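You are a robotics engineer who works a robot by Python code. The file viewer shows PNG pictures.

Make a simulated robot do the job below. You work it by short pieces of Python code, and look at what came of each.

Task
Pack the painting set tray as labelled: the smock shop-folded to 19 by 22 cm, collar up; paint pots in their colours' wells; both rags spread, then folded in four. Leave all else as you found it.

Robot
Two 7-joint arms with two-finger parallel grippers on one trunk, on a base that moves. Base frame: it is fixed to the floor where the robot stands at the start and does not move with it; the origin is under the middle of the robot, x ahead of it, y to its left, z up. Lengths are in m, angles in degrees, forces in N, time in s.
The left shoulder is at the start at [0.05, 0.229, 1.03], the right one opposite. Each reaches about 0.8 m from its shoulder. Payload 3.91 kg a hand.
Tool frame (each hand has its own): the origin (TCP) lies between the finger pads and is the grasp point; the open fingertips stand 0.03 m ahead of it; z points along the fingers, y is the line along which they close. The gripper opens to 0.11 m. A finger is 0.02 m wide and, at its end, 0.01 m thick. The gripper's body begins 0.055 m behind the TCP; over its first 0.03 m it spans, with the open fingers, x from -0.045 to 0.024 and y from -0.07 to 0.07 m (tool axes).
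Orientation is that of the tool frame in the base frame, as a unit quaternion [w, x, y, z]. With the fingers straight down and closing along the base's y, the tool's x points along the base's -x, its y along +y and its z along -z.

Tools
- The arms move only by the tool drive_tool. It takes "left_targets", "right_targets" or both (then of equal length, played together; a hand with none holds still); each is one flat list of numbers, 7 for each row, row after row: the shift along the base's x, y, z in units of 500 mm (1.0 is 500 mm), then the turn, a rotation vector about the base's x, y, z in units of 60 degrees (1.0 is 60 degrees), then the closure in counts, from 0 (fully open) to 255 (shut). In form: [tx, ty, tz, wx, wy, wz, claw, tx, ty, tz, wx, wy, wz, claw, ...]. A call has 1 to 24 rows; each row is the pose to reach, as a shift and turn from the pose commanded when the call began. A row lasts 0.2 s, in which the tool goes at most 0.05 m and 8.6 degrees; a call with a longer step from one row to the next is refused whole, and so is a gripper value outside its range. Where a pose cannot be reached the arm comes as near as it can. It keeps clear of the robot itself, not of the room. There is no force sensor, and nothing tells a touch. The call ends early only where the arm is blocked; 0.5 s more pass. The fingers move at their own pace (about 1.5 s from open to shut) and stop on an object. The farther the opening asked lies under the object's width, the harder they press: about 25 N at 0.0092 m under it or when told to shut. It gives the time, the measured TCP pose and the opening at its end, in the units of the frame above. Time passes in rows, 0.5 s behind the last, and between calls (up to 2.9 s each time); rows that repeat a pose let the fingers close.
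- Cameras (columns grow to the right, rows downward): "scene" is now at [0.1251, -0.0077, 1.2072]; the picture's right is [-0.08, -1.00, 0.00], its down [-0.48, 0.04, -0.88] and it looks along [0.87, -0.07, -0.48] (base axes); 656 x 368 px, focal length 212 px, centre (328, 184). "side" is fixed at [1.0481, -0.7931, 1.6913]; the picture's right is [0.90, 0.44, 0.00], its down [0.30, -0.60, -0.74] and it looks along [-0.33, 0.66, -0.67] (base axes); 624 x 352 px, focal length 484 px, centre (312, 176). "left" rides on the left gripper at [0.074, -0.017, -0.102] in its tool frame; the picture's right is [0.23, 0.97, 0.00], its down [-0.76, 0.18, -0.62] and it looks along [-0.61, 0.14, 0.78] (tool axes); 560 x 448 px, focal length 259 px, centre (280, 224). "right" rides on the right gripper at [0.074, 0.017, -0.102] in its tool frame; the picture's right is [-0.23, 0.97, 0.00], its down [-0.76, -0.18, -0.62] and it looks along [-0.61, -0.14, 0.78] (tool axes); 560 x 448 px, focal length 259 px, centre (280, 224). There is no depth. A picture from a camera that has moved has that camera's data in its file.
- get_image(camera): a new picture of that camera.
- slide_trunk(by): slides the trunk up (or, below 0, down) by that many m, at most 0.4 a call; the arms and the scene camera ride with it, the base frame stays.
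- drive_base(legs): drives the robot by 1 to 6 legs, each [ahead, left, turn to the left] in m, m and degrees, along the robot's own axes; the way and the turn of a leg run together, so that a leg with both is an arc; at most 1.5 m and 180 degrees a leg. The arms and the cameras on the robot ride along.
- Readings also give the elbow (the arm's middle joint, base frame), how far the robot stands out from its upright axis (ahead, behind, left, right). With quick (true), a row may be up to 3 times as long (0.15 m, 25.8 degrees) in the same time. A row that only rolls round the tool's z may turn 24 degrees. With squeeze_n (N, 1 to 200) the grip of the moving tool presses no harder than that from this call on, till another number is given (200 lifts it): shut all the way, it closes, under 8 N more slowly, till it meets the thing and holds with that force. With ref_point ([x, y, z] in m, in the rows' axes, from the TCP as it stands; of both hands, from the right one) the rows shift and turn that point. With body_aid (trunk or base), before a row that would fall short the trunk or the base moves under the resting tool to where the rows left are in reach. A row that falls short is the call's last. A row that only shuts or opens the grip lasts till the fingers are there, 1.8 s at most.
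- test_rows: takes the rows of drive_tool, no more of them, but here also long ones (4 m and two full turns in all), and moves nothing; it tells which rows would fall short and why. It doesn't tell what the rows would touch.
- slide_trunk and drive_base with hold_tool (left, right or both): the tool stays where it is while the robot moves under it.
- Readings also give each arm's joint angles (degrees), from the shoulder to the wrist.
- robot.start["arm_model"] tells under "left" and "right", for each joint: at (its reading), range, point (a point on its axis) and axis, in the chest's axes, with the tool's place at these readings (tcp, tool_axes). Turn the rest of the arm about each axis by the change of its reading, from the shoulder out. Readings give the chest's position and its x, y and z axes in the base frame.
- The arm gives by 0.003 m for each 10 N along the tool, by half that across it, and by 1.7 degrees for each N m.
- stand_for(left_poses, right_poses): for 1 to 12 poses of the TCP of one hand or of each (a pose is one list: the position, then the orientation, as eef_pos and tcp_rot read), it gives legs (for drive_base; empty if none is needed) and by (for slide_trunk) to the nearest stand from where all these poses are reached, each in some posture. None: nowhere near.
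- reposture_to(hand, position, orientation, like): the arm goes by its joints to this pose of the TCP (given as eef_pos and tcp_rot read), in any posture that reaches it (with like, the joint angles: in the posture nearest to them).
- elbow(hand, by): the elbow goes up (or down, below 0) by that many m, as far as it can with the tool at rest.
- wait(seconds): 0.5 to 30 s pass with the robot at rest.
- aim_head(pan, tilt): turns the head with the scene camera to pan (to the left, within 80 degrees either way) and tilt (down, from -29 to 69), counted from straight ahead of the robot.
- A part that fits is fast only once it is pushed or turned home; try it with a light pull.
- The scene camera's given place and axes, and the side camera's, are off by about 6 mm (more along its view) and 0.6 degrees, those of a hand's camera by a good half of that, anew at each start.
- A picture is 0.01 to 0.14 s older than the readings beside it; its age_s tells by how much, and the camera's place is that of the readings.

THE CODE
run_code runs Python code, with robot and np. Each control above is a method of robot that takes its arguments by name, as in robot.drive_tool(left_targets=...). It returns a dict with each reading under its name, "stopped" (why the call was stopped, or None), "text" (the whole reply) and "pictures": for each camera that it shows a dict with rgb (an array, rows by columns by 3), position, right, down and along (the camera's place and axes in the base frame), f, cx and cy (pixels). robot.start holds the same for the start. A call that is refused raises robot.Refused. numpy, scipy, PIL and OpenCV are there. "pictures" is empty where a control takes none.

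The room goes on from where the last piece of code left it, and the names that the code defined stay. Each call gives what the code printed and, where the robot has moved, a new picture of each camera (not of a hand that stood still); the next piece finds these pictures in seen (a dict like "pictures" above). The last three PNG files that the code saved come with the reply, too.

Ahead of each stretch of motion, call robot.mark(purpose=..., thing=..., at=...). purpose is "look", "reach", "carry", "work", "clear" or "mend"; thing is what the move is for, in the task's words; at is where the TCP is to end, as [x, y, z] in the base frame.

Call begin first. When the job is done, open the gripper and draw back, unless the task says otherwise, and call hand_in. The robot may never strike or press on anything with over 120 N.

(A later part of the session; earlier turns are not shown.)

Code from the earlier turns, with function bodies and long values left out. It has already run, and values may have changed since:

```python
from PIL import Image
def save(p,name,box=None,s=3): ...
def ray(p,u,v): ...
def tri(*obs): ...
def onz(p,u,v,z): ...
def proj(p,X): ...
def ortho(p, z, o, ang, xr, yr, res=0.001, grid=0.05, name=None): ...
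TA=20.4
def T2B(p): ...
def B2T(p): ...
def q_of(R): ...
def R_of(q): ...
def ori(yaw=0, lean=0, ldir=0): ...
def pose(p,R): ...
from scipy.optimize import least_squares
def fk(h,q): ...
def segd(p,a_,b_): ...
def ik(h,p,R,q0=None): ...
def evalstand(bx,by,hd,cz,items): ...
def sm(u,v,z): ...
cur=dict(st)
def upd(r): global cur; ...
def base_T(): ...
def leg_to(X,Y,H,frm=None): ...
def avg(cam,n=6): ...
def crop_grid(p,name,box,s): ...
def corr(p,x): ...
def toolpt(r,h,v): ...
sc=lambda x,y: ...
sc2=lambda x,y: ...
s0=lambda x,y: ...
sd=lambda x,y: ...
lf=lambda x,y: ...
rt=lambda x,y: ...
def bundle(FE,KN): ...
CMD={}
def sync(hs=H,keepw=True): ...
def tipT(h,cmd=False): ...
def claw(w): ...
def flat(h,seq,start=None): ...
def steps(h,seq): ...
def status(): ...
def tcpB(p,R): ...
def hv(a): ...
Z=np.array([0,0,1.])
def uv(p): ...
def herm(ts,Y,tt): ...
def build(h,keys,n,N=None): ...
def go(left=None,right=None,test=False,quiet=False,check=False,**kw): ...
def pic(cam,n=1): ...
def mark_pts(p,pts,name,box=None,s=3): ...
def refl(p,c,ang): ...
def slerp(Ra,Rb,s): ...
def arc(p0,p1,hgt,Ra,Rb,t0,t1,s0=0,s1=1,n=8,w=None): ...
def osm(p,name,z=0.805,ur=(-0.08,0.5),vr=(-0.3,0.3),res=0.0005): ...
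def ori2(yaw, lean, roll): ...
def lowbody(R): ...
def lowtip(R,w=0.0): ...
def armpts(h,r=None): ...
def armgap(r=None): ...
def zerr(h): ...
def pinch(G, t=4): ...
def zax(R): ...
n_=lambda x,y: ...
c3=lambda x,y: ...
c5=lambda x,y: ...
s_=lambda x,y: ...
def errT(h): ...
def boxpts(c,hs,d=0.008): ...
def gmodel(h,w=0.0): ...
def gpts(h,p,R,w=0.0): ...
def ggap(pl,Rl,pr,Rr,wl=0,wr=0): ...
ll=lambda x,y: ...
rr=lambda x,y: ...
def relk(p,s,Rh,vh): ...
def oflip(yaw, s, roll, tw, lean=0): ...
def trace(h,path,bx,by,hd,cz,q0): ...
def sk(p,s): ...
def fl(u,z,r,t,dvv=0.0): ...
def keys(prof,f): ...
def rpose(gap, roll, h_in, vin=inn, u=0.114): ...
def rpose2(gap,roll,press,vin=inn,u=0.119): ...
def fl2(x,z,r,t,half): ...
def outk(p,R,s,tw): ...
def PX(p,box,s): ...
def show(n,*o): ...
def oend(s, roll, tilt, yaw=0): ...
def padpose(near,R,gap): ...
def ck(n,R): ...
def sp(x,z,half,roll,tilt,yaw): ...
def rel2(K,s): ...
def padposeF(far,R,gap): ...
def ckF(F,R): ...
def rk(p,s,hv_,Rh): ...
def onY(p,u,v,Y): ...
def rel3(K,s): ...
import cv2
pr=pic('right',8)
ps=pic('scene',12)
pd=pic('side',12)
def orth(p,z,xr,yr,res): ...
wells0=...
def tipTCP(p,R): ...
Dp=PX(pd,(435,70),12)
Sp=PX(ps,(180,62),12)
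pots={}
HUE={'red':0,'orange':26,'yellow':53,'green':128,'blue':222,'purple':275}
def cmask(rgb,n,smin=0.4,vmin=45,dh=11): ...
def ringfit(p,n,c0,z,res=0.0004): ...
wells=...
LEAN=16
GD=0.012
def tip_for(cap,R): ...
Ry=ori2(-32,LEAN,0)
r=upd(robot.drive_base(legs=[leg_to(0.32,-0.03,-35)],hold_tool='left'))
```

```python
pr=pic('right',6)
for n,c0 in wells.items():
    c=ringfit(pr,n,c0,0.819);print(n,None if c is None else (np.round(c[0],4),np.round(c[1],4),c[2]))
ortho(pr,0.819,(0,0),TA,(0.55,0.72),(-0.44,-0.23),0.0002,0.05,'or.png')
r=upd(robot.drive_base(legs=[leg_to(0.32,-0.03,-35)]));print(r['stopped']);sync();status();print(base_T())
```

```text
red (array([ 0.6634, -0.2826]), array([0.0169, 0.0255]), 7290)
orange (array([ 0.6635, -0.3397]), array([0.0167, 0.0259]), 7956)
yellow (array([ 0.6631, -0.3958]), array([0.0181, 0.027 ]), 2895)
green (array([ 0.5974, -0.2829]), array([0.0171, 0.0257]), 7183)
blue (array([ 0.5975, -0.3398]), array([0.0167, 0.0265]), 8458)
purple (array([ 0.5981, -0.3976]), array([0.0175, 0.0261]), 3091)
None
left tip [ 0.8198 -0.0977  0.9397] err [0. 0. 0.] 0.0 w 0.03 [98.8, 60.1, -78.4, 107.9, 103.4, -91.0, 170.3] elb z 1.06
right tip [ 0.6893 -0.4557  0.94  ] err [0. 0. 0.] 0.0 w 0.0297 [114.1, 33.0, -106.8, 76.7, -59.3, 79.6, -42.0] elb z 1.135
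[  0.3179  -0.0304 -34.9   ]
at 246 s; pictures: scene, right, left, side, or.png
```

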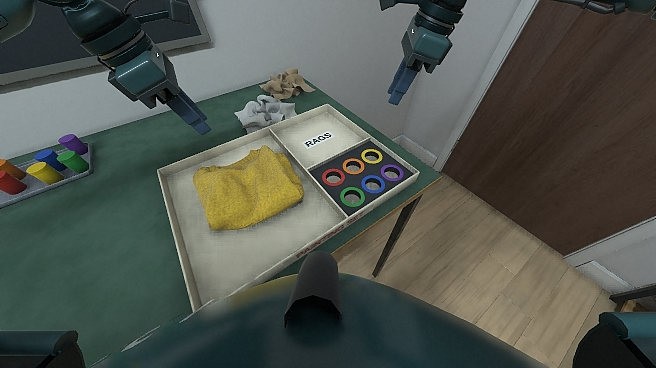

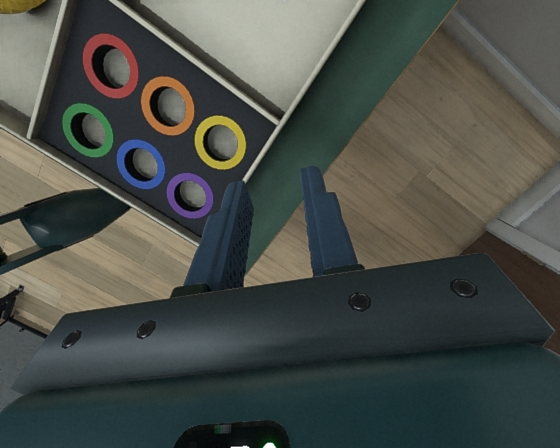

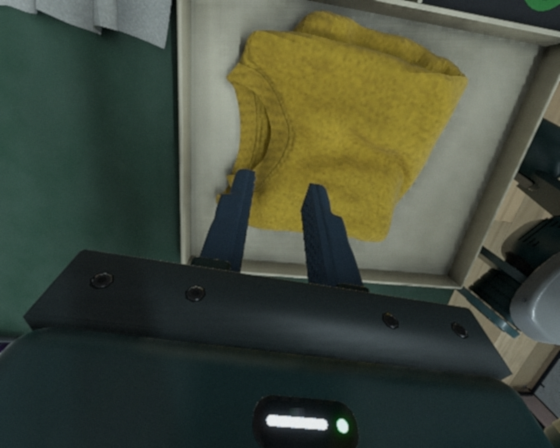

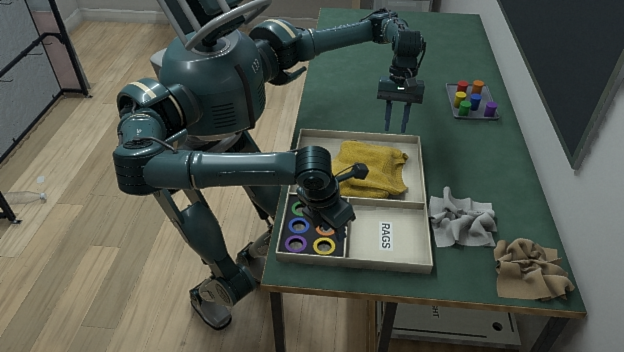

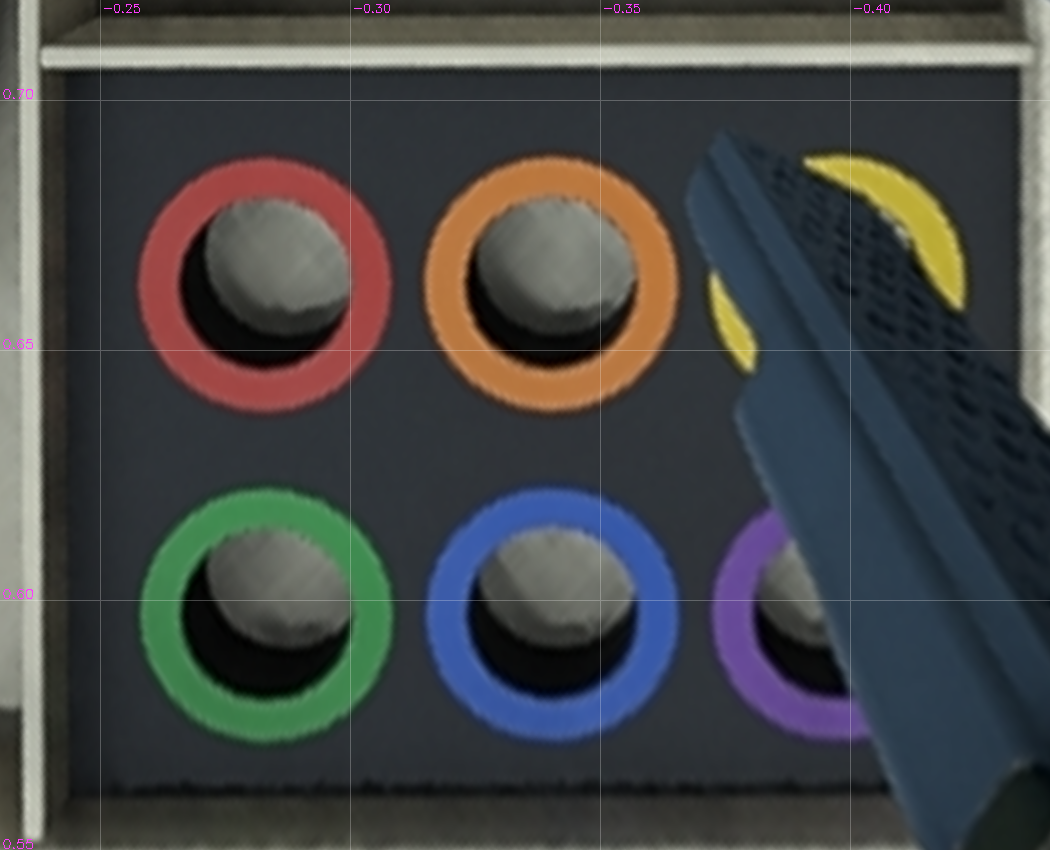

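```python
pl=pic('left',6);ortho(pl,0.825,(0,0),TA,(0.58,0.92),(-0.26,0.06),0.0004,0.05,'ol.png')
def robT(a,l,z):
    b=base_T();t=np.radians(b[2]);return np.array([b[0]+a*np.cos(t)-l*np.sin(t),b[1]+a*np.sin(t)+l*np.cos(t),z])
park=robT(0.40,-0.42,0.95);Rpark=ori2(-35,10,0);print(park)
OPEN=0.042
gy=tip_for(pots['yellow'],Ry);hov=gy-zax(Ry)*0.05 if False else gy-B2T(Ry.apply([0,0,0.05]))
KL=[(8,np.array([0.93,0.11,0.94]),slerp(CMD['left'][1],Ry,0.6),0.04),(15,hov,Ry,OPEN)]
KR=[(13,park,Rpark,0.03)]
go(KL,KR,check=True)
pl=pic('left',6);save(pl,'left.png',(130,20,460,300),3)
```

```text
[ 0.4057 -0.6038  0.95  ]
rows 20
left tip [1.0356 0.2499 0.8822] err [ 0.0004  0.0001 -0.0003] 0.2 w 0.0423 [86.3, 86.4, -73.6, 71.4, 89.0, -86.4, -12.5] elb z 1.033
right tip [ 0.406  -0.6039  0.9494] err [ 0.0003 -0.0002 -0.0006] 0.1 w 0.0297 [123.0, 82.6, -100.2, 108.3, -83.2, 101.1, -153.8] elb z 1.0601
at 251 s; pictures: scene, right, left, side, ol.png, left.png
```

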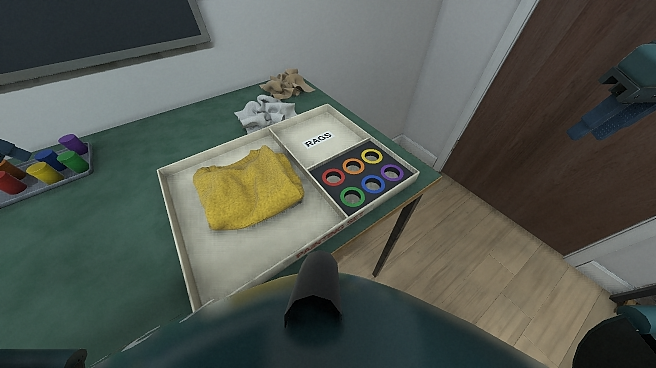

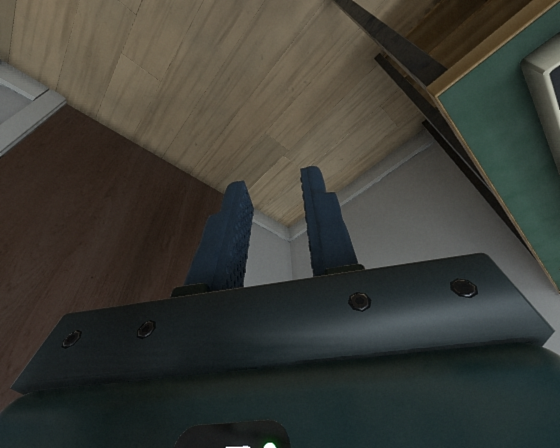

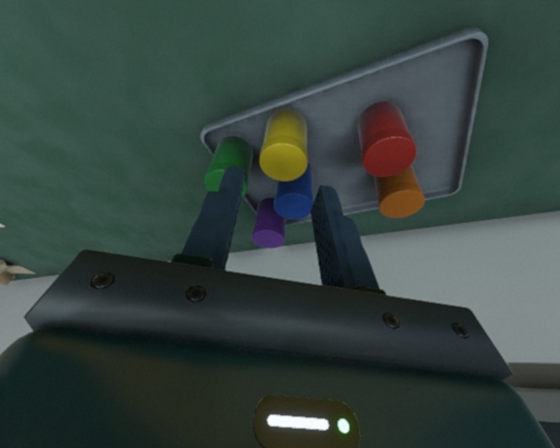

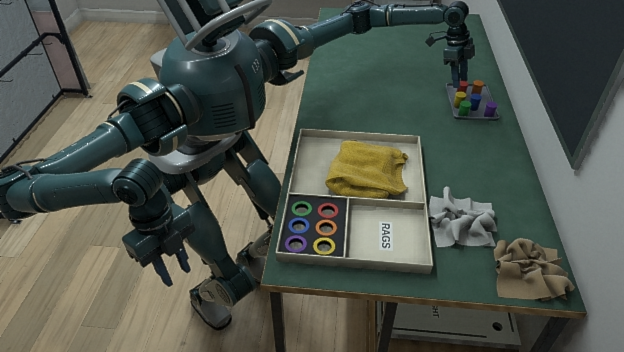

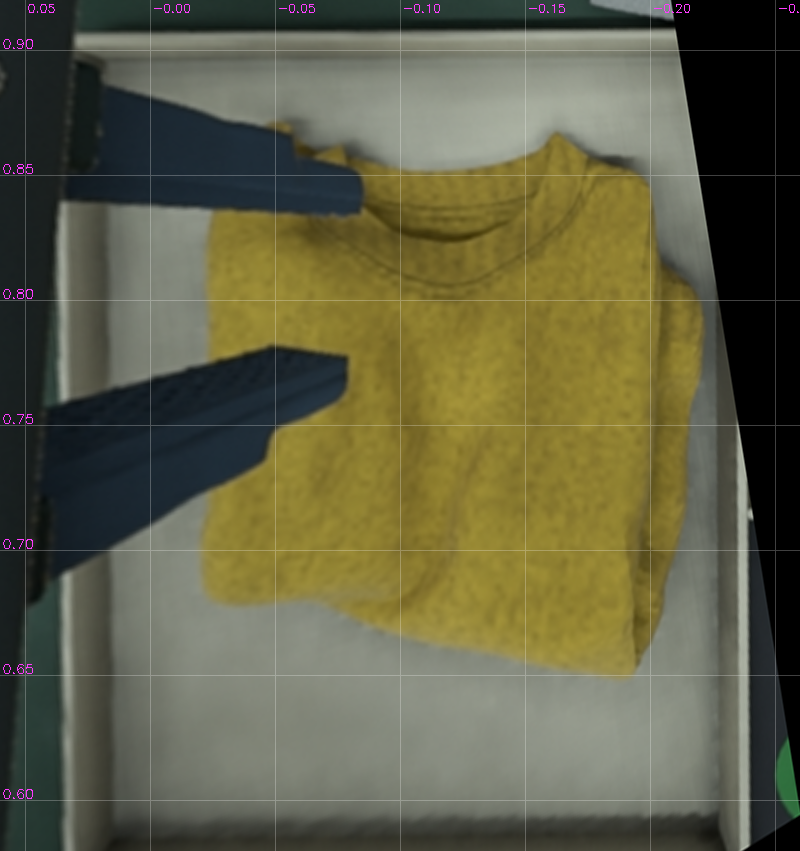

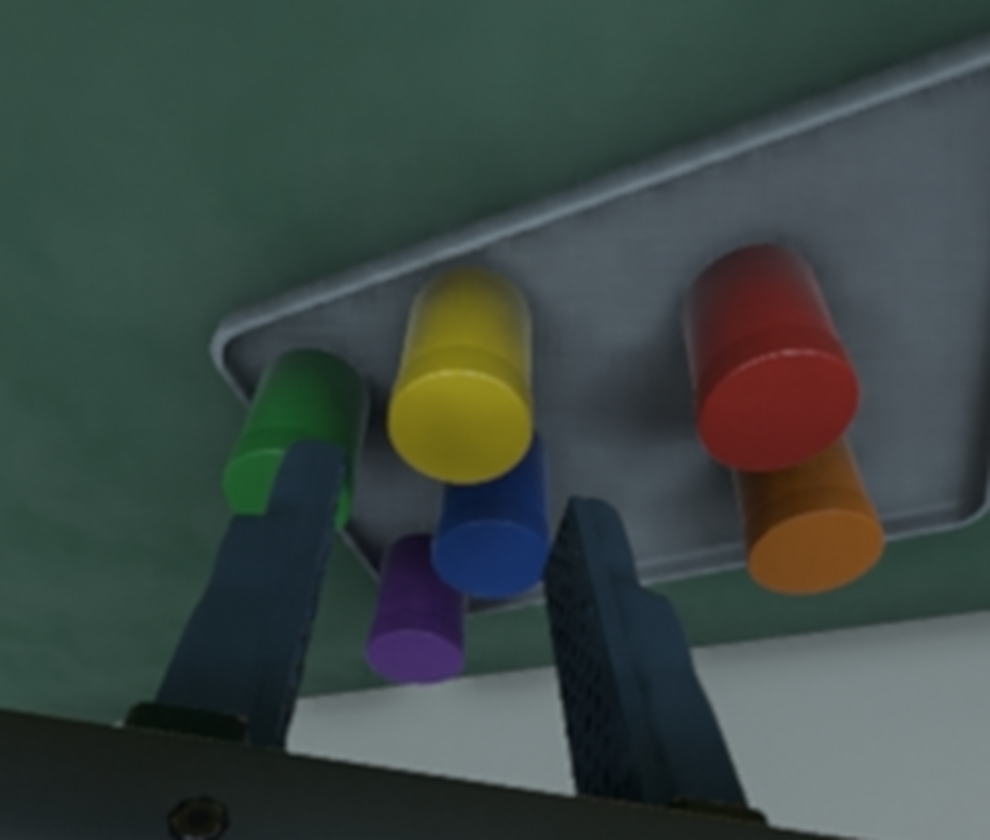

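```python
def circfit(p,c0,z,r0=0.0165,res=0.0002,span=0.007,rspan=0.0015,show_=None):
    S=0.03;xr=(c0[0]-S,c0[0]+S);yr=(c0[1]-S,c0[1]+S);im=orth(p,z,xr,yr,res);g=cv2.GaussianBlur(im,(0,0),2)
    gx=cv2.Sobel(g,cv2.CV_32F,1,0);gy=cv2.Sobel(g,cv2.CV_32F,0,1)
    th=np.linspace(0,2*np.pi,120,endpoint=False);cs,sn=np.cos(th),np.sin(th)
    def score(q):
        j=(q[0]+q[2]*cs).astype(np.float32)[None];i=(q[1]+q[2]*sn).astype(np.float32)[None]
        a=cv2.remap(gx,j,i,cv2.INTER_LINEAR)[0]*cs[:,None]+cv2.remap(gy,j,i,cv2.INTER_LINEAR)[0]*sn[:,None]
        return np.sqrt(np.linalg.norm(a,axis=1)).mean()
    n=S/res;best=max(((score((n+a,n+b,r)),(n+a,n+b,r)) for a in np.arange(-span/res,span/res+1,3) for b in np.arange(-span/res,span/res+1,3) for r in np.arange((r0-rspan)/res,(r0+rspan)/res+1,3)))
    from scipy.optimize import minimize
    q=minimize(lambda q:-score(q),best[1],method='Nelder-Mead',options=dict(initial_simplex=np.array(best[1])+np.r_[np.zeros((1,3)),np.eye(3)*2],xatol=0.05)).x
    if show_ is not None:
        v=np.clip(im,0,255).astype(np.uint8).copy();cv2.circle(v,(int(q[0]*8),int(q[1]*8)),int(q[2]*8),(255,255,255),1,cv2.LINE_AA,3);show_.append(v)
    return np.array([xr[1]-q[1]*res,yr[1]-q[0]*res]),q[2]*res
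vs=[];potL={}
for n,c in pots.items():
    cc,r=circfit(pl,c[:2],0.8475,show_=vs);potL[n]=cc;print(n,np.round(cc,4),round(r,4),np.round(cc-c[:2],4))
Image.fromarray(np.vstack([np.hstack(vs[:3]),np.hstack(vs[3:])])).save('fit.png')
```

```text
red [1.0597 0.3136] 0.0165 [ 0.0004 -0.    ]
orange [1.1104 0.3221] 0.0168 [0.0001 0.0004]
yellow [1.0444 0.2461] 0.0166 [0.0002 0.002 ]
blue [1.0901 0.239 ] 0.0165 [-0.0008  0.0008]
green [1.0524 0.1969] 0.0164 [-0.0005  0.0028]
purple [1.1319 0.2   ] 0.0166 [-0.0016  0.0009]
Traceback (most recent call last):
  File "code121", line 18, in <module>
    Image.fromarray(np.vstack([np.hstack(vs[:3]),np.hstack(vs[3:])])).save('fit.png')
                    ~~~~~~~~~^^^^^^^^^^^^^^^^^^^^^^^^^^^^^^^^^^^^^^^
ValueError: all the input array dimensions except for the concatenation axis must match exactly, but along dimension 1, the array at index 0 has size 902 and the array at index 1 has size 900
at 251 s; pictures: none, as the robot has not moved
```

```python
ZP=0.8475;WG=0.027
def grasp(n,R,first=3):
    g=tip_for((*potL[n],ZP),R)
    robot.mark(purpose='reach',thing=n+' paint pot',at=tcpB(g,R))
    go([(first-1,g-B2T(R.apply([0,0,0.02])),R,OPEN),(first+1,g,R,OPEN),(first+3,g,R,WG),(first+4,g,R,WG)],quiet=True)
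    print(n,'w',cur['left_grip_width'],'err',np.round(errT('left'),4))
    return g
gy=grasp('yellow',Ry)
pl=pic('left',6);vs=[]
cc,r=circfit(pl,potL['yellow'],ZP,show_=vs);print(cc,r,cc-potL['yellow'])
save(pl,'left.png',(190,90,370,260),5);Image.fromarray(vs[0]).resize((600,600)).save('fit.png')
```

```text
yellow w 0.0323 err [0.0005 0.     0.0005]
[1.0432 0.2463] 0.016358180648311647 [-0.0012  0.0002]
at 253 s; pictures: scene, left, side, left.png, fit.png
```

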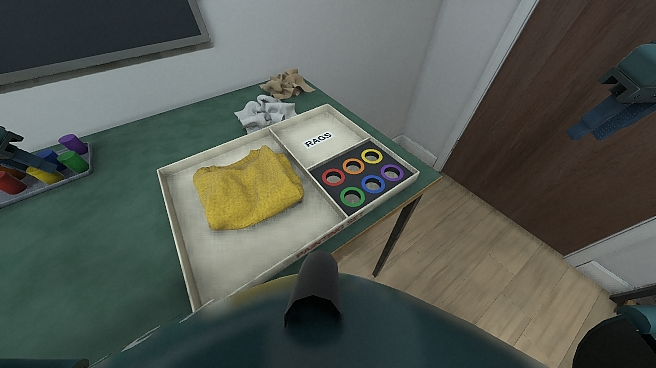

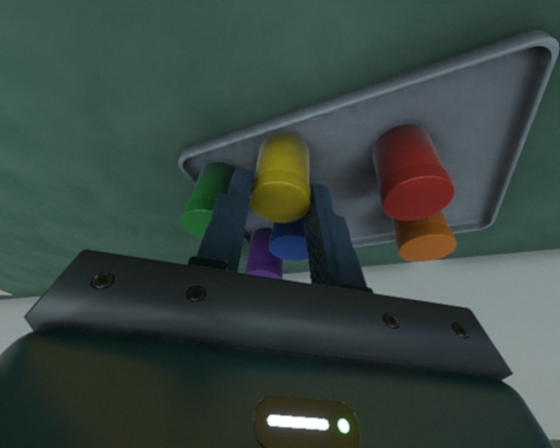

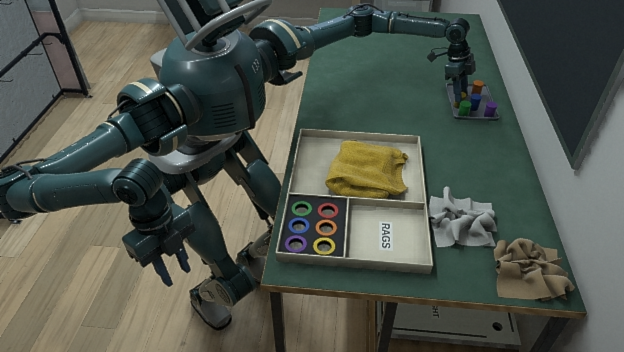

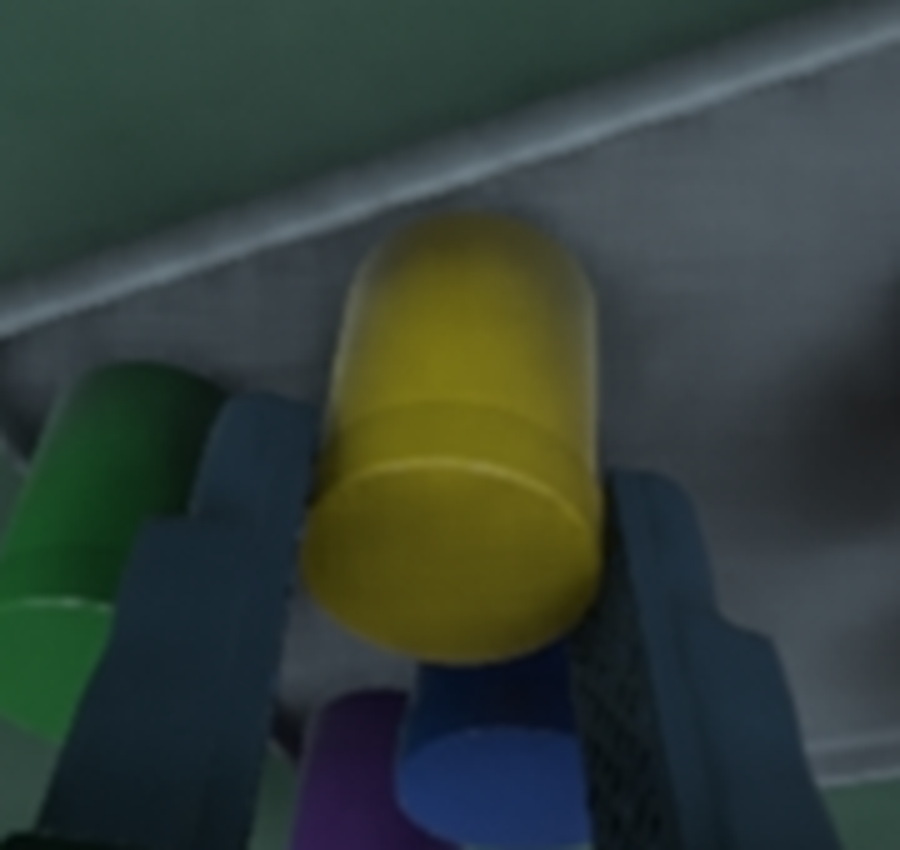

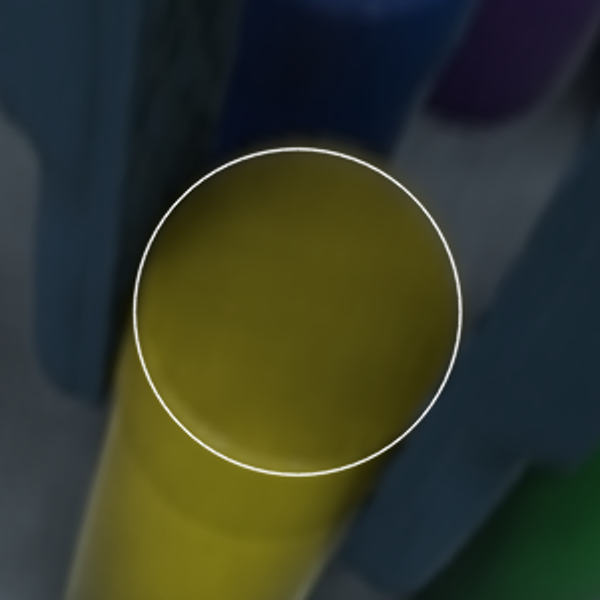

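```python
Rw=ori2(-52,LEAN,0)
def carry(n,g,R0,Rw,off=np.zeros(2),hov=0.035):
    t=tip_for((*(wells[n]+off),ZP),Rw)
    robot.mark(purpose='carry',thing=n+' paint pot',at=tcpB(t,Rw))
    d=t-g;d[2]=0
    K=[(2,g+Z*0.035,R0,WG),(4,g+Z*0.075+d*0.05,slerp(R0,Rw,0.1),WG),(10,g+Z*0.10+d*0.48,slerp(R0,Rw,0.55),WG),(17,t+Z*0.072-d*0.05,slerp(R0,Rw,0.97),WG),(21,t+Z*hov,Rw,WG)]
    go(K,check=True,quiet=True);return t
t=carry('yellow',gy,Ry,Rw);status()
pl=pic('left',6);save(pl,'left.png',(130,0,460,280),3)
for n,c0 in wells.items():
    c=ringfit(pl,n,c0,0.819);print(n,None if c is None else (np.round(c[0],4),np.round(c[0]-c0,4),np.round(c[1],4),c[2]))
ortho(pl,0.819,(0,0),TA,(0.55,0.74),(-0.45,-0.23),0.0002,0.05,'ol.png')
```

```text
left tip [ 0.6659 -0.3973  0.8674] err [ 0.0001 -0.0003 -0.0006] 0.4 w 0.0323 [91.2, -1.5, -82.4, 77.6, 75.3, -90.3, 61.2] elb z 1.039
right tip [ 0.4059 -0.6039  0.9498] err [ 0.0002 -0.0002 -0.0002] 0.1 w 0.0297 [123.0, 82.6, -100.1, 108.3, -83.2, 101.2, -153.8] elb z 1.0601
red (array([ 0.6676, -0.2866]), array([ 0.0046, -0.0061]), array([0.0166, 0.0247]), 4093)
orange (array([ 0.668 , -0.3423]), array([ 0.0047, -0.0048]), array([0.0166, 0.0252]), 7216)
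yellow (array([ 0.6741, -0.4036]), array([ 0.0105, -0.0091]), array([0.0106, 0.0305]), 12194)
green None
blue (array([ 0.6018, -0.3414]), array([ 0.0044, -0.0034]), array([0.0181, 0.0268]), 2626)
purple (array([ 0.6037, -0.3983]), array([ 0.0059, -0.0033]), array([0.0168, 0.0246]), 6514)
at 260 s; pictures: scene, left, side, left.png, ol.png
```

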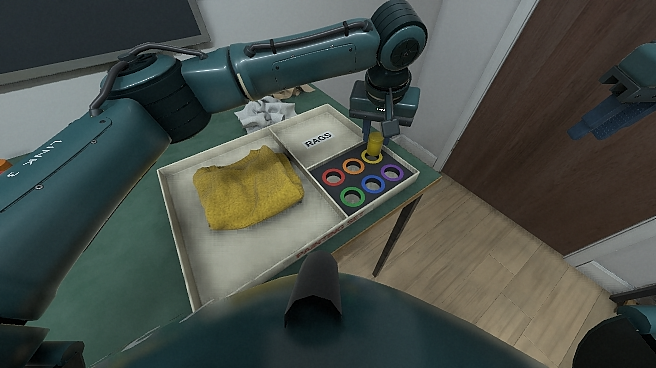

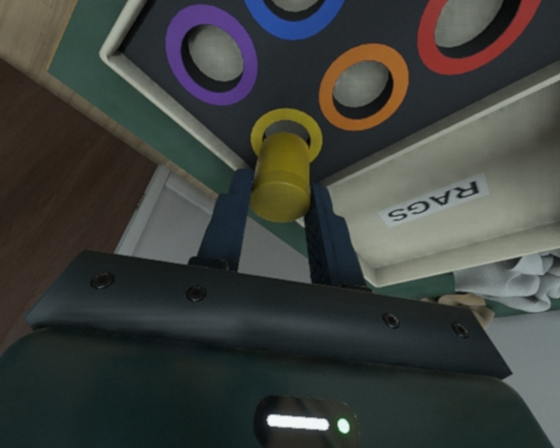

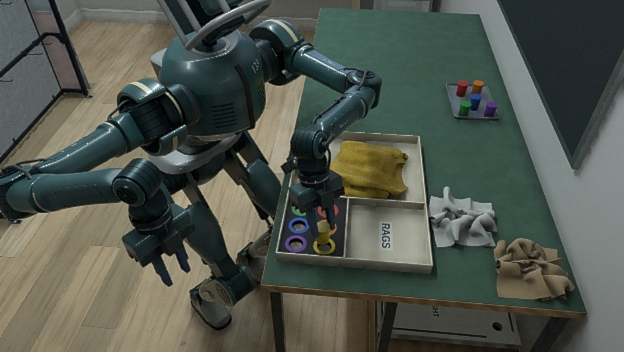

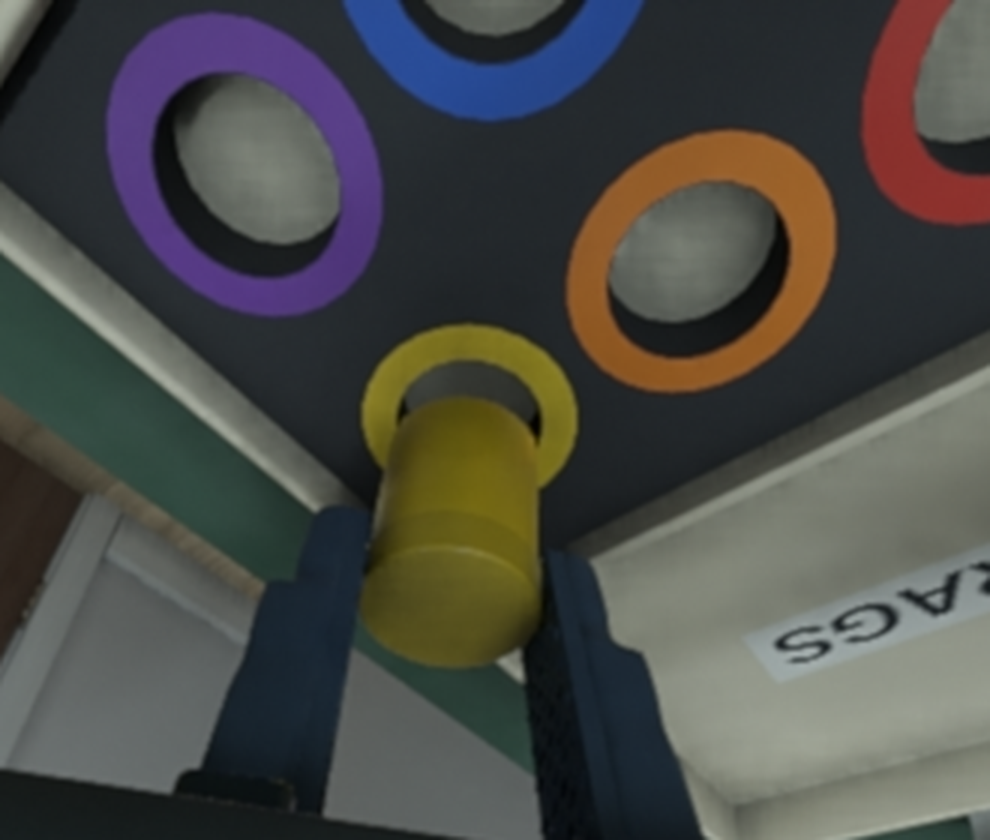

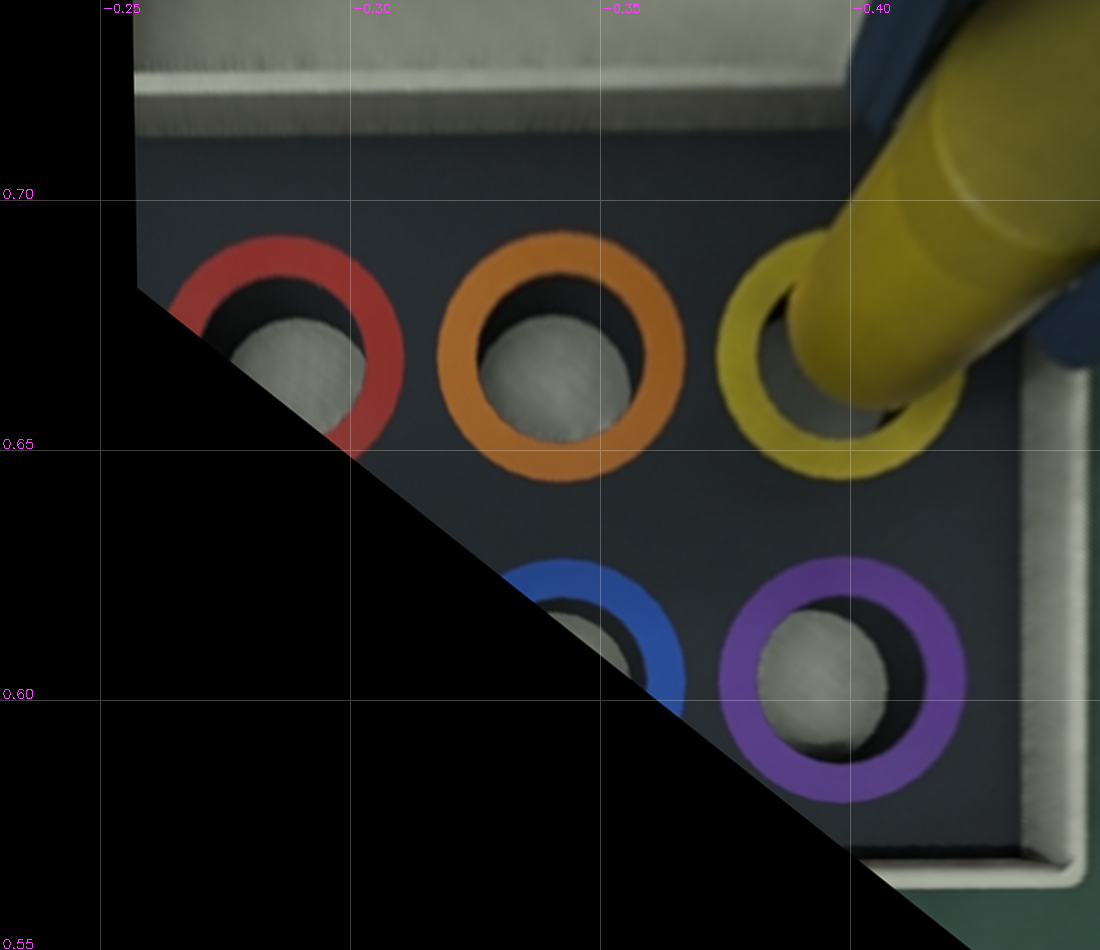

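```python
def edgefit(p,c0,z,r0,res=0.0002,arc_=None,fixr=False,win=0.003):
    # radial edge search + robust circle fit on plane z
    c=np.array(c0,float);r=r0;S=0.04
    xr=(c0[0]-S,c0[0]+S);yr=(c0[1]-S,c0[1]+S);im=orth(p,z,xr,yr,res);bad=cv2.dilate((im[...,0]<0).astype(np.uint8),np.ones((15,15)));g=cv2.GaussianBlur(im,(0,0),1.5)
    th=np.radians(np.arange(0,360,4) if arc_ is None else np.arange(arc_[0],arc_[1],3))
    for it,wn in enumerate((win,win*0.7,0.0012)):
        rs=np.arange(r-wn,r+wn,res/2);X=c[0]+np.outer(np.cos(th),rs);Y=c[1]+np.outer(np.sin(th),rs)
        J=((yr[1]-Y)/res).astype(np.float32);I=((xr[1]-X)/res).astype(np.float32)
        v=cv2.remap(g,J,I,cv2.INTER_LINEAR);ok=cv2.remap(bad,J,I,cv2.INTER_NEAREST).max(1)==0
        d=np.linalg.norm(np.diff(v,axis=1),axis=2);k=d.argmax(1);wt=np.sqrt(d.max(1))*ok
        P=np.stack([X[np.arange(len(th)),k],Y[np.arange(len(th)),k]],1)
        s=least_squares(lambda q:wt/wt.max()*(np.linalg.norm(P-q[:2],axis=1)-(r0 if fixr else q[2])),[*c,r],loss='cauchy',f_scale=0.0003);c=s.x[:2];r=r0 if fixr else s.x[2]
    e=np.abs(np.linalg.norm(P-c,axis=1)-r)
    return c,r,int(((e<0.0005)&ok).sum())
off0=np.array([0.005,-0.004])
for z in (0.819,0.817):
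    F={n:edgefit(pl,wells[n]+off0,z,0.025) for n in ('red','orange','yellow','purple')}
    for n,f in F.items(): print(z,n,np.round(f[0],4),round(f[1],4),f[2],np.round(f[0]-wells[n],4),'inner',np.round(edgefit(pl,f[0],z,0.017,win=0.002)[1],4))
    print('pitch',np.linalg.norm(F['orange'][0]-F['yellow'][0]),np.linalg.norm(F['purple'][0]-F['yellow'][0]))
tp=tipT('left');top=tp-B2T(R_of(cur['left_tcp_rot']).apply([0,0,GD]))+Z*0.003;print('top',top)
print('cap',edgefit(pl,top[:2],top[2],0.0165,win=0.002))
for h_ in (0.042,0.0435,0.045): print('foot',h_,edgefit(pl,top[:2],top[2]-h_,0.0157,arc_=(48,208),win=0.002))
```

```text
0.819 red [ 0.6677 -0.2864] 0.0245 50 [ 0.0047 -0.0059] inner 0.0167
0.819 orange [ 0.6681 -0.3423] 0.0247 90 [ 0.0048 -0.0048] inner 0.0169
0.819 yellow [ 0.6686 -0.3984] 0.0249 71 [ 0.005  -0.0039] inner 0.0167
0.819 purple [ 0.6037 -0.3985] 0.0245 81 [ 0.0059 -0.0035] inner 0.0168
pitch 0.056087741304275726 0.06487818724323884
0.817 red [ 0.6688 -0.2859] 0.0249 50 [ 0.0058 -0.0054] inner 0.017
0.817 orange [ 0.6693 -0.3426] 0.025 90 [ 0.006  -0.0051] inner 0.0171
0.817 yellow [ 0.6697 -0.3994] 0.0252 71 [ 0.0061 -0.0049] inner 0.0169
0.817 purple [ 0.604  -0.3995] 0.0248 81 [ 0.0062 -0.0045] inner 0.017
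pitch 0.056833302029180875 0.06571864124325714
top [ 0.6638 -0.3948  0.8819]
cap (array([ 0.6621, -0.3941]), np.float64(0.016295464812706106), 76)
foot 0.042 (array([ 0.6631, -0.3946]), np.float64(0.015793916500095775), 51)
foot 0.0435 (array([ 0.6641, -0.3954]), np.float64(0.015999356761835504), 48)
foot 0.045 (array([ 0.6651, -0.3962]), np.float64(0.01624615552911361), 47)
at 260 s; pictures: none, as the robot has not moved
```

```python
OFF=np.array([0.0060,-0.0046]);ZPL=0.8167;HP=0.043
t=tip_for((*(wells['yellow']+OFF),ZP),Rw)
go([(3,t+Z*0.016,Rw,WG)],quiet=True)
def align(n,show_=True):
    p=pic('left',5);tp=tipT('left');top=tp-B2T(R_of(cur['left_tcp_rot']).apply([0,0,GD]))+Z*0.003
    ring=edgefit(p,wells[n]+OFF,ZPL,0.025,arc_=(10,250));foot=edgefit(p,top[:2],top[2]-HP,0.0158,arc_=(58,198),win=0.0009)
    print(n,'ring',np.round(ring[0],4),round(ring[1],4),ring[2],'top',np.round(top,4),'foot',np.round(foot[0],4),round(foot[1],4),foot[2],'ring-top',np.round(ring[0]-top[:2],4))
    if show_: save(p,'left.png',(220,90,350,230),7)
    return ring[0]-top[:2]
d=align('yellow')
```

```text
yellow ring [ 0.6695 -0.3991] 0.0251 80 top [ 0.6691 -0.3996  0.8634] foot [ 0.669  -0.3996] 0.0158 46 ring-top [0.0004 0.0005]
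at 261 s; pictures: scene, left, side, left.png
```

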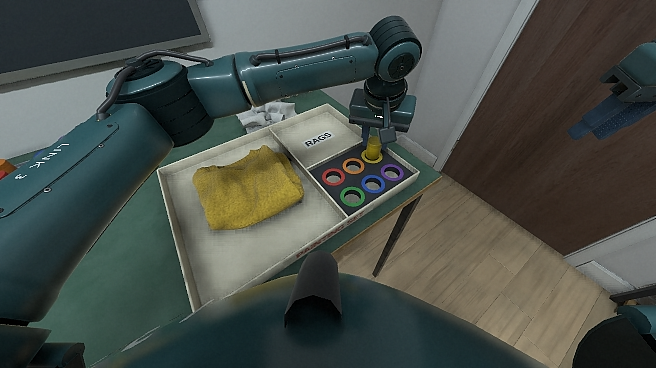

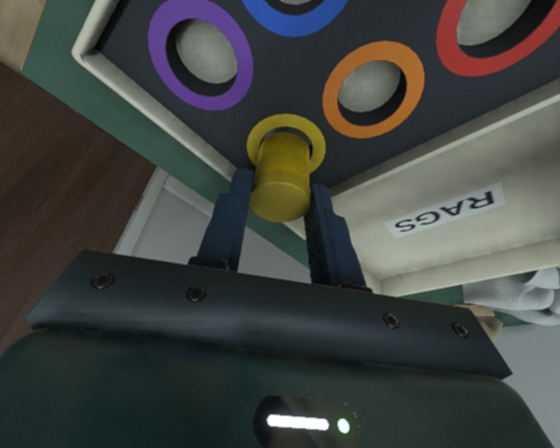

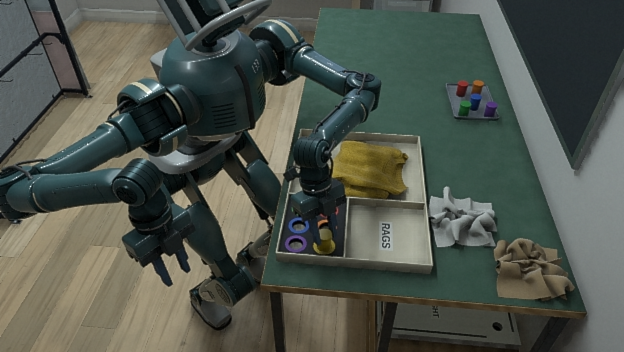

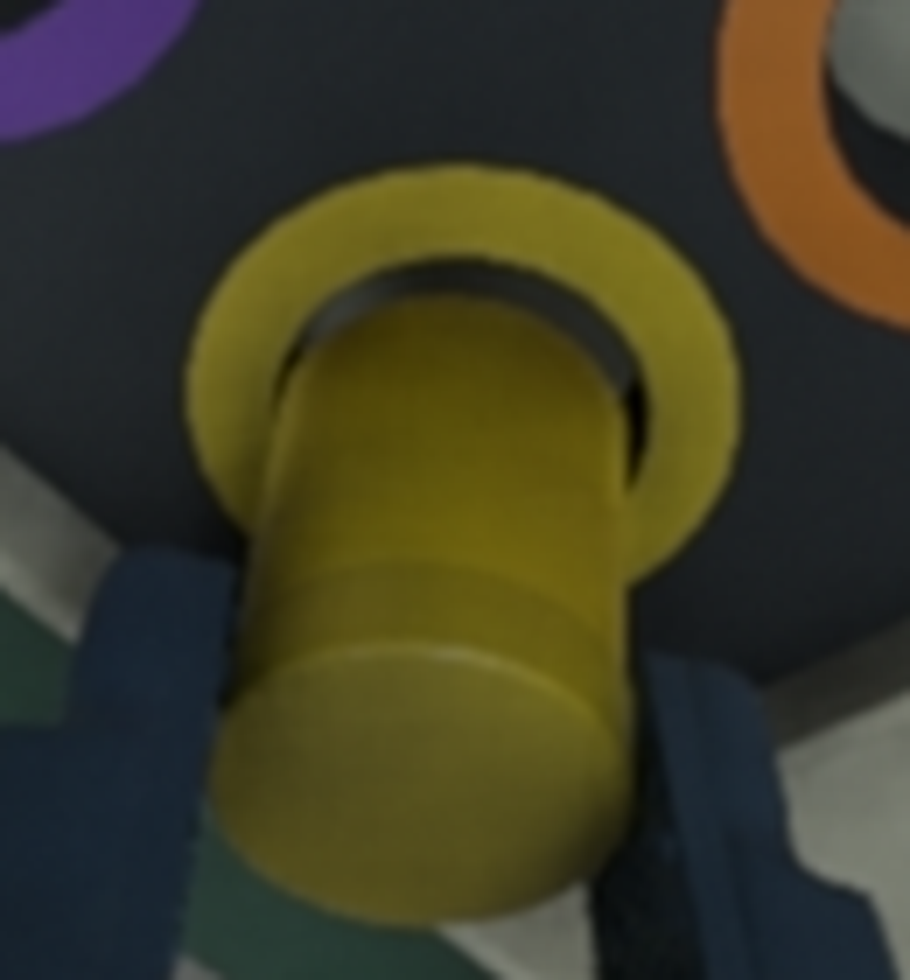

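```python
def insert(n,t,d):
    t2=t+np.array([d[0],d[1],-0.002])
    go([(1,t2+Z*0.0165,Rw,WG),(4,t2,Rw,WG)],quiet=True);e=errT('left');print(n,'inserted err',np.round(e,4),'w',cur['left_grip_width']);return t2,e
t2,e=insert('yellow',t,d*0.7)
pl=pic('left',5);save(pl,'left.png',(220,90,350,230),7)
```

```text
yellow inserted err [-0.0004  0.0002  0.0033] w 0.0323
at 262 s; pictures: scene, left, side, left.png
```

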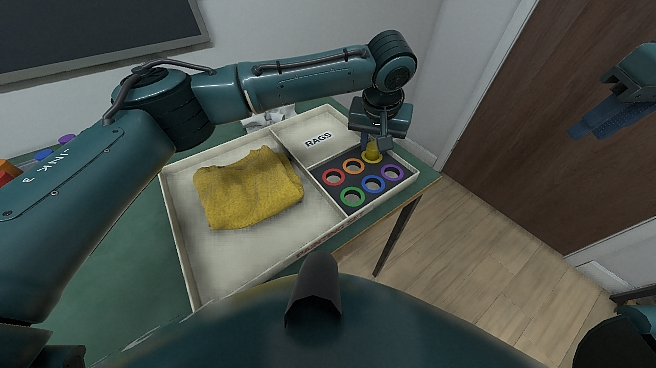

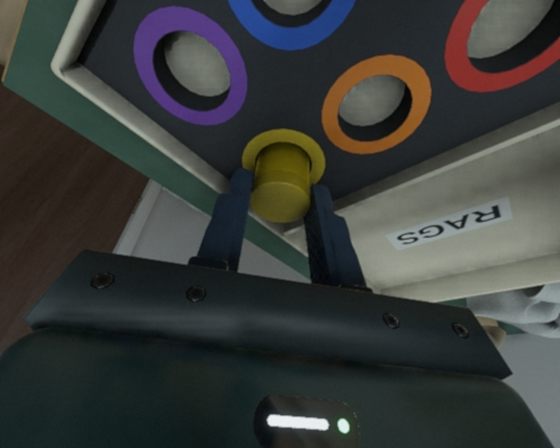

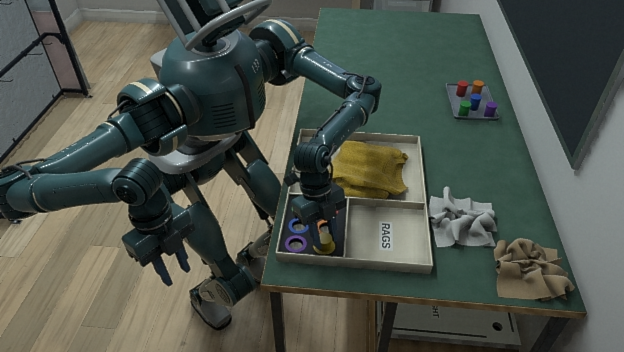

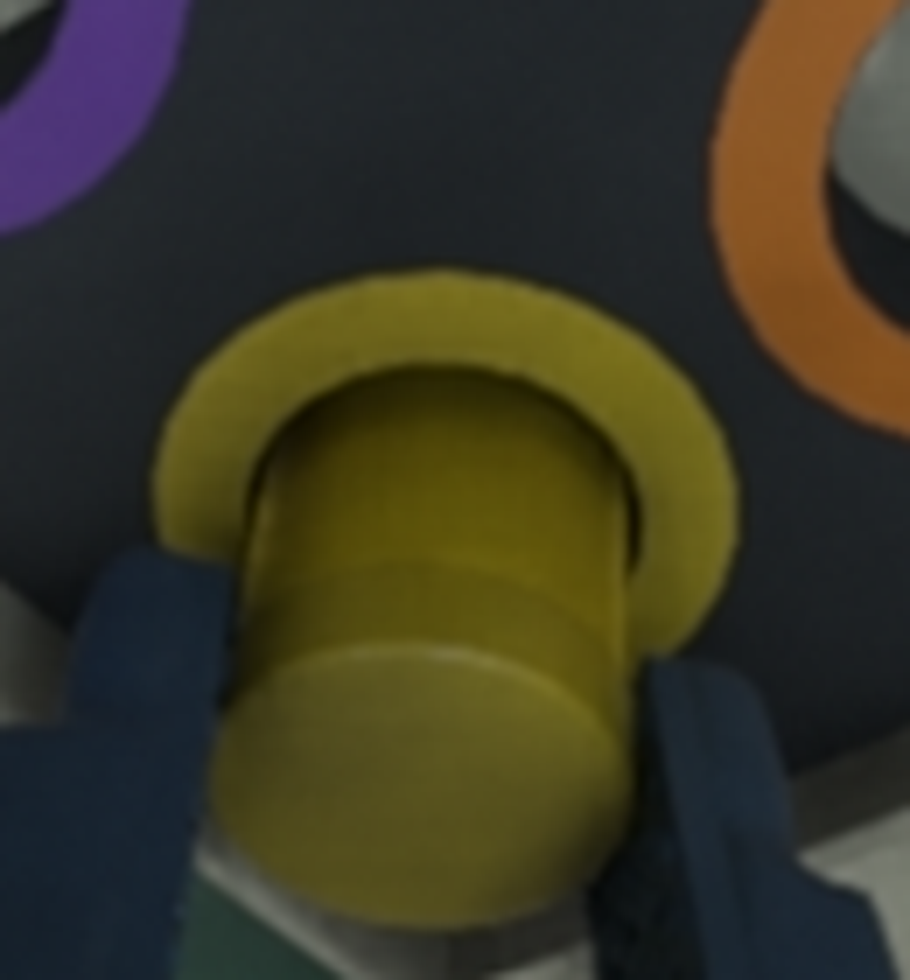

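```python
Rd=ori2(5,LEAN,0)
def release_and_fetch(prev,t2,n):
    t3=t2+Z*max(0,errT('left')[2]-0.0005)
    robot.mark(purpose='clear',thing=prev+' paint pot',at=tcpB(t3+Z*0.05,Rw))
    g=tip_for((*potL[n],ZP),Rd);d=g-t3;d[2]=0;za=B2T(Rd.apply([0,0,1]))
    go([(2,t3,Rw,0.041),(3,t3+Z*0.004,Rw,0.041),(5,t3+Z*0.045,Rw,0.042)],quiet=True)
    robot.mark(purpose='reach',thing=n+' paint pot',at=tcpB(g,Rd))
    go([(2,t3+Z*0.068+d*0.06,slerp(Rw,Rd,0.08),OPEN),(8,t3+Z*0.085+d*0.5,slerp(Rw,Rd,0.55),OPEN),(15,g-za*0.055-d*0.02,Rd,OPEN),(17,g-za*0.022,Rd,OPEN),(19,g,Rd,OPEN),(21,g,Rd,WG),(22,g,Rd,WG)],check=True,quiet=True)
    print(n,'w',cur['left_grip_width'],'err',np.round(errT('left'),4));return g
def align(n):
    p=pic('left',5);tp=tipT('left');top=tp-B2T(R_of(cur['left_tcp_rot']).apply([0,0,GD]))+Z*0.003
    ring=edgefit(p,wells[n]+OFF,ZPL,0.025,arc_=(10,250),fixr=True);cap=edgefit(p,top[:2],top[2],0.0165,win=0.0025)
    c0=cap[0]+np.array([0.0017,-0.0007])
    foot=edgefit(p,c0,top[2]-HP,0.0158,arc_=(58,198),win=0.0012,fixr=True)
    print(n,'ring',np.round(ring[0],4),ring[2],'top',np.round(top,4),'cap+',np.round(c0,4),cap[2],'foot',np.round(foot[0],4),foot[2],'ring-foot',np.round(ring[0]-foot[0],4))
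    save(p,'left.png',(220,90,350,230),6)
    return ring[0]-foot[0]
def carry(n,g,R0):
    t=tip_for((*(wells[n]+OFF),ZP),Rw)
    robot.mark(purpose='carry',thing=n+' paint pot',at=tcpB(t,Rw))
    d=t-g;d[2]=0
    K=[(2,g+Z*0.035,R0,WG),(4,g+Z*0.075+d*0.05,slerp(R0,Rw,0.1),WG),(10,g+Z*0.10+d*0.48,slerp(R0,Rw,0.55),WG),(17,t+Z*0.078-d*0.04,slerp(R0,Rw,0.97),WG),(19,t+Z*0.05,Rw,WG),(22,t+Z*0.017,Rw,WG)]
    go(K,check=True,quiet=True);return t
g=release_and_fetch('yellow',t2,'green')
assert 0.030<cur['left_grip_width']<0.035
t=carry('green',g,Rd);d=align('green')
```

```text
green w 0.032 err [-0.0003 -0.0002  0.0001]
green ring [ 0.6016 -0.2858] 80 top [ 0.6032 -0.2859  0.8644] cap+ [ 0.6048 -0.2874] 55 foot [ 0.6045 -0.2879] 46 ring-foot [-0.0029  0.0021]
at 276 s; pictures: scene, left, side, left.png
```

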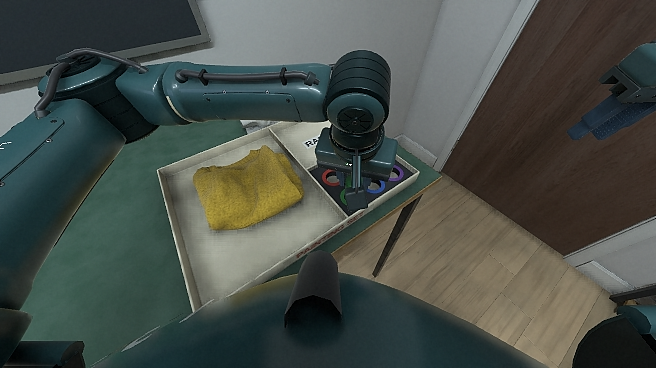

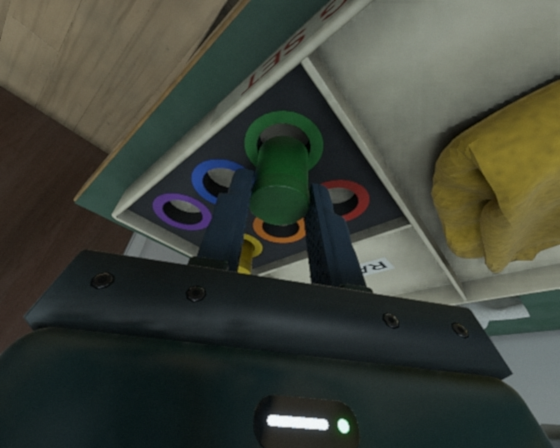

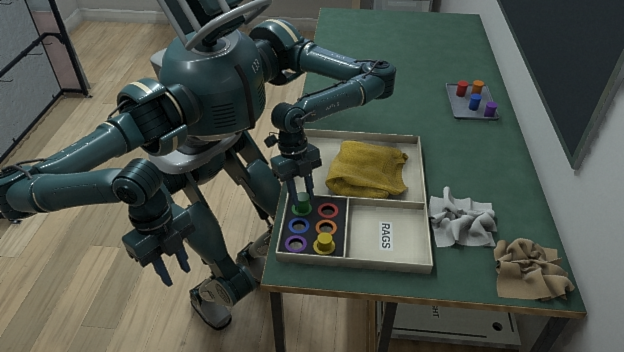

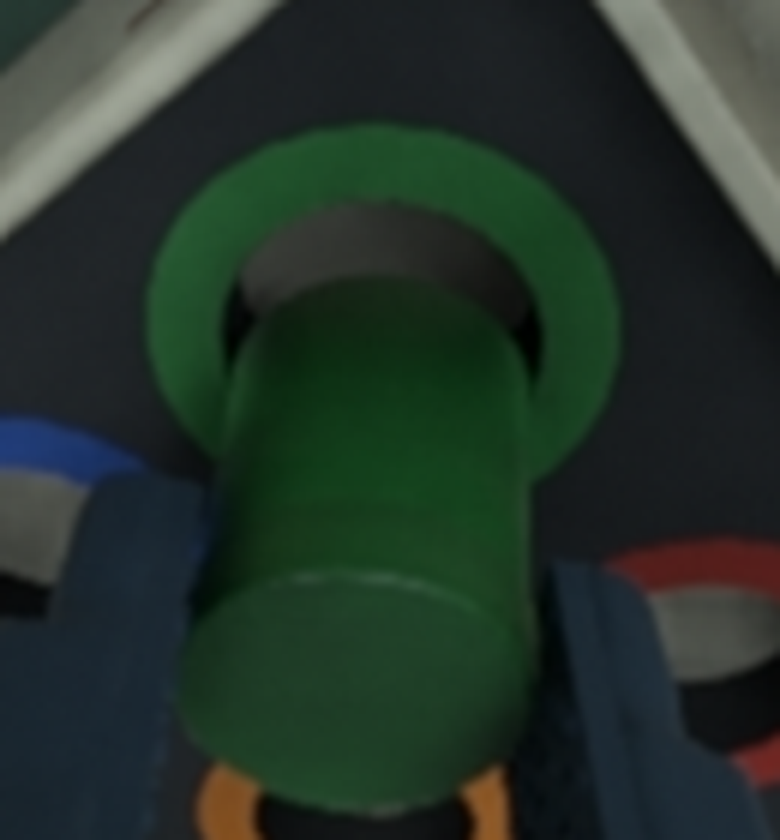

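```python
def sizes(n):
    p=pic('left',8);tp=tipT('left');top=tp-B2T(R_of(cur['left_tcp_rot']).apply([0,0,GD]))+Z*0.003;cam=B2T(p['position'])
    ring=edgefit(p,wells[n]+OFF,ZPL,0.025,arc_=(10,250));inner=edgefit(p,ring[0],ZPL,0.017,arc_=(50,206),win=0.0015)
    cap=edgefit(p,top[:2],top[2],0.0165,win=0.0025);foot=edgefit(p,cap[0]+np.array([0.0013,-0.001]),top[2]-HP,0.0158,arc_=(50,206),win=0.0012)
    print(n,'cam',np.round(cam,4),'ring',ring,'inner',inner,'cap',cap,'foot',foot,sep='\n  ')
    for m in wells:
        if m!=n: print('  ',m,edgefit(p,wells[m]+OFF,ZPL,0.025))
    return p
p=sizes('green');ortho(p,ZPL,(0,0),TA,(0.55,0.74),(-0.45,-0.23),0.0002,0.05,'ol.png')
```

```text
green
  cam
  [ 0.5245 -0.2141  0.9535]
  ring
  (array([ 0.6016, -0.2858]), np.float64(0.02501174839741965), 80)
  inner
  (array([ 0.6012, -0.2853]), np.float64(0.016700278066795613), 51)
  cap
  (array([ 0.6031, -0.2867]), np.float64(0.016514800780914368), 52)
  foot
  (array([ 0.6045, -0.288 ]), np.float64(0.01586915265825908), 50)
   red (array([ 0.6679, -0.2859]), np.float64(0.025449776493108985), 62)
   orange (array([ 0.669, -0.344]), np.float64(0.025108506052714696), 49)
   yellow (array([ 0.6689, -0.4012]), np.float64(0.02604210171173038), 51)
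   blue (array([ 0.6026, -0.3431]), np.float64(0.025486228258793875), 61)
   purple (array([ 0.6028, -0.4009]), np.float64(0.025376852143143013), 77)
at 276 s; pictures: ol.png
```

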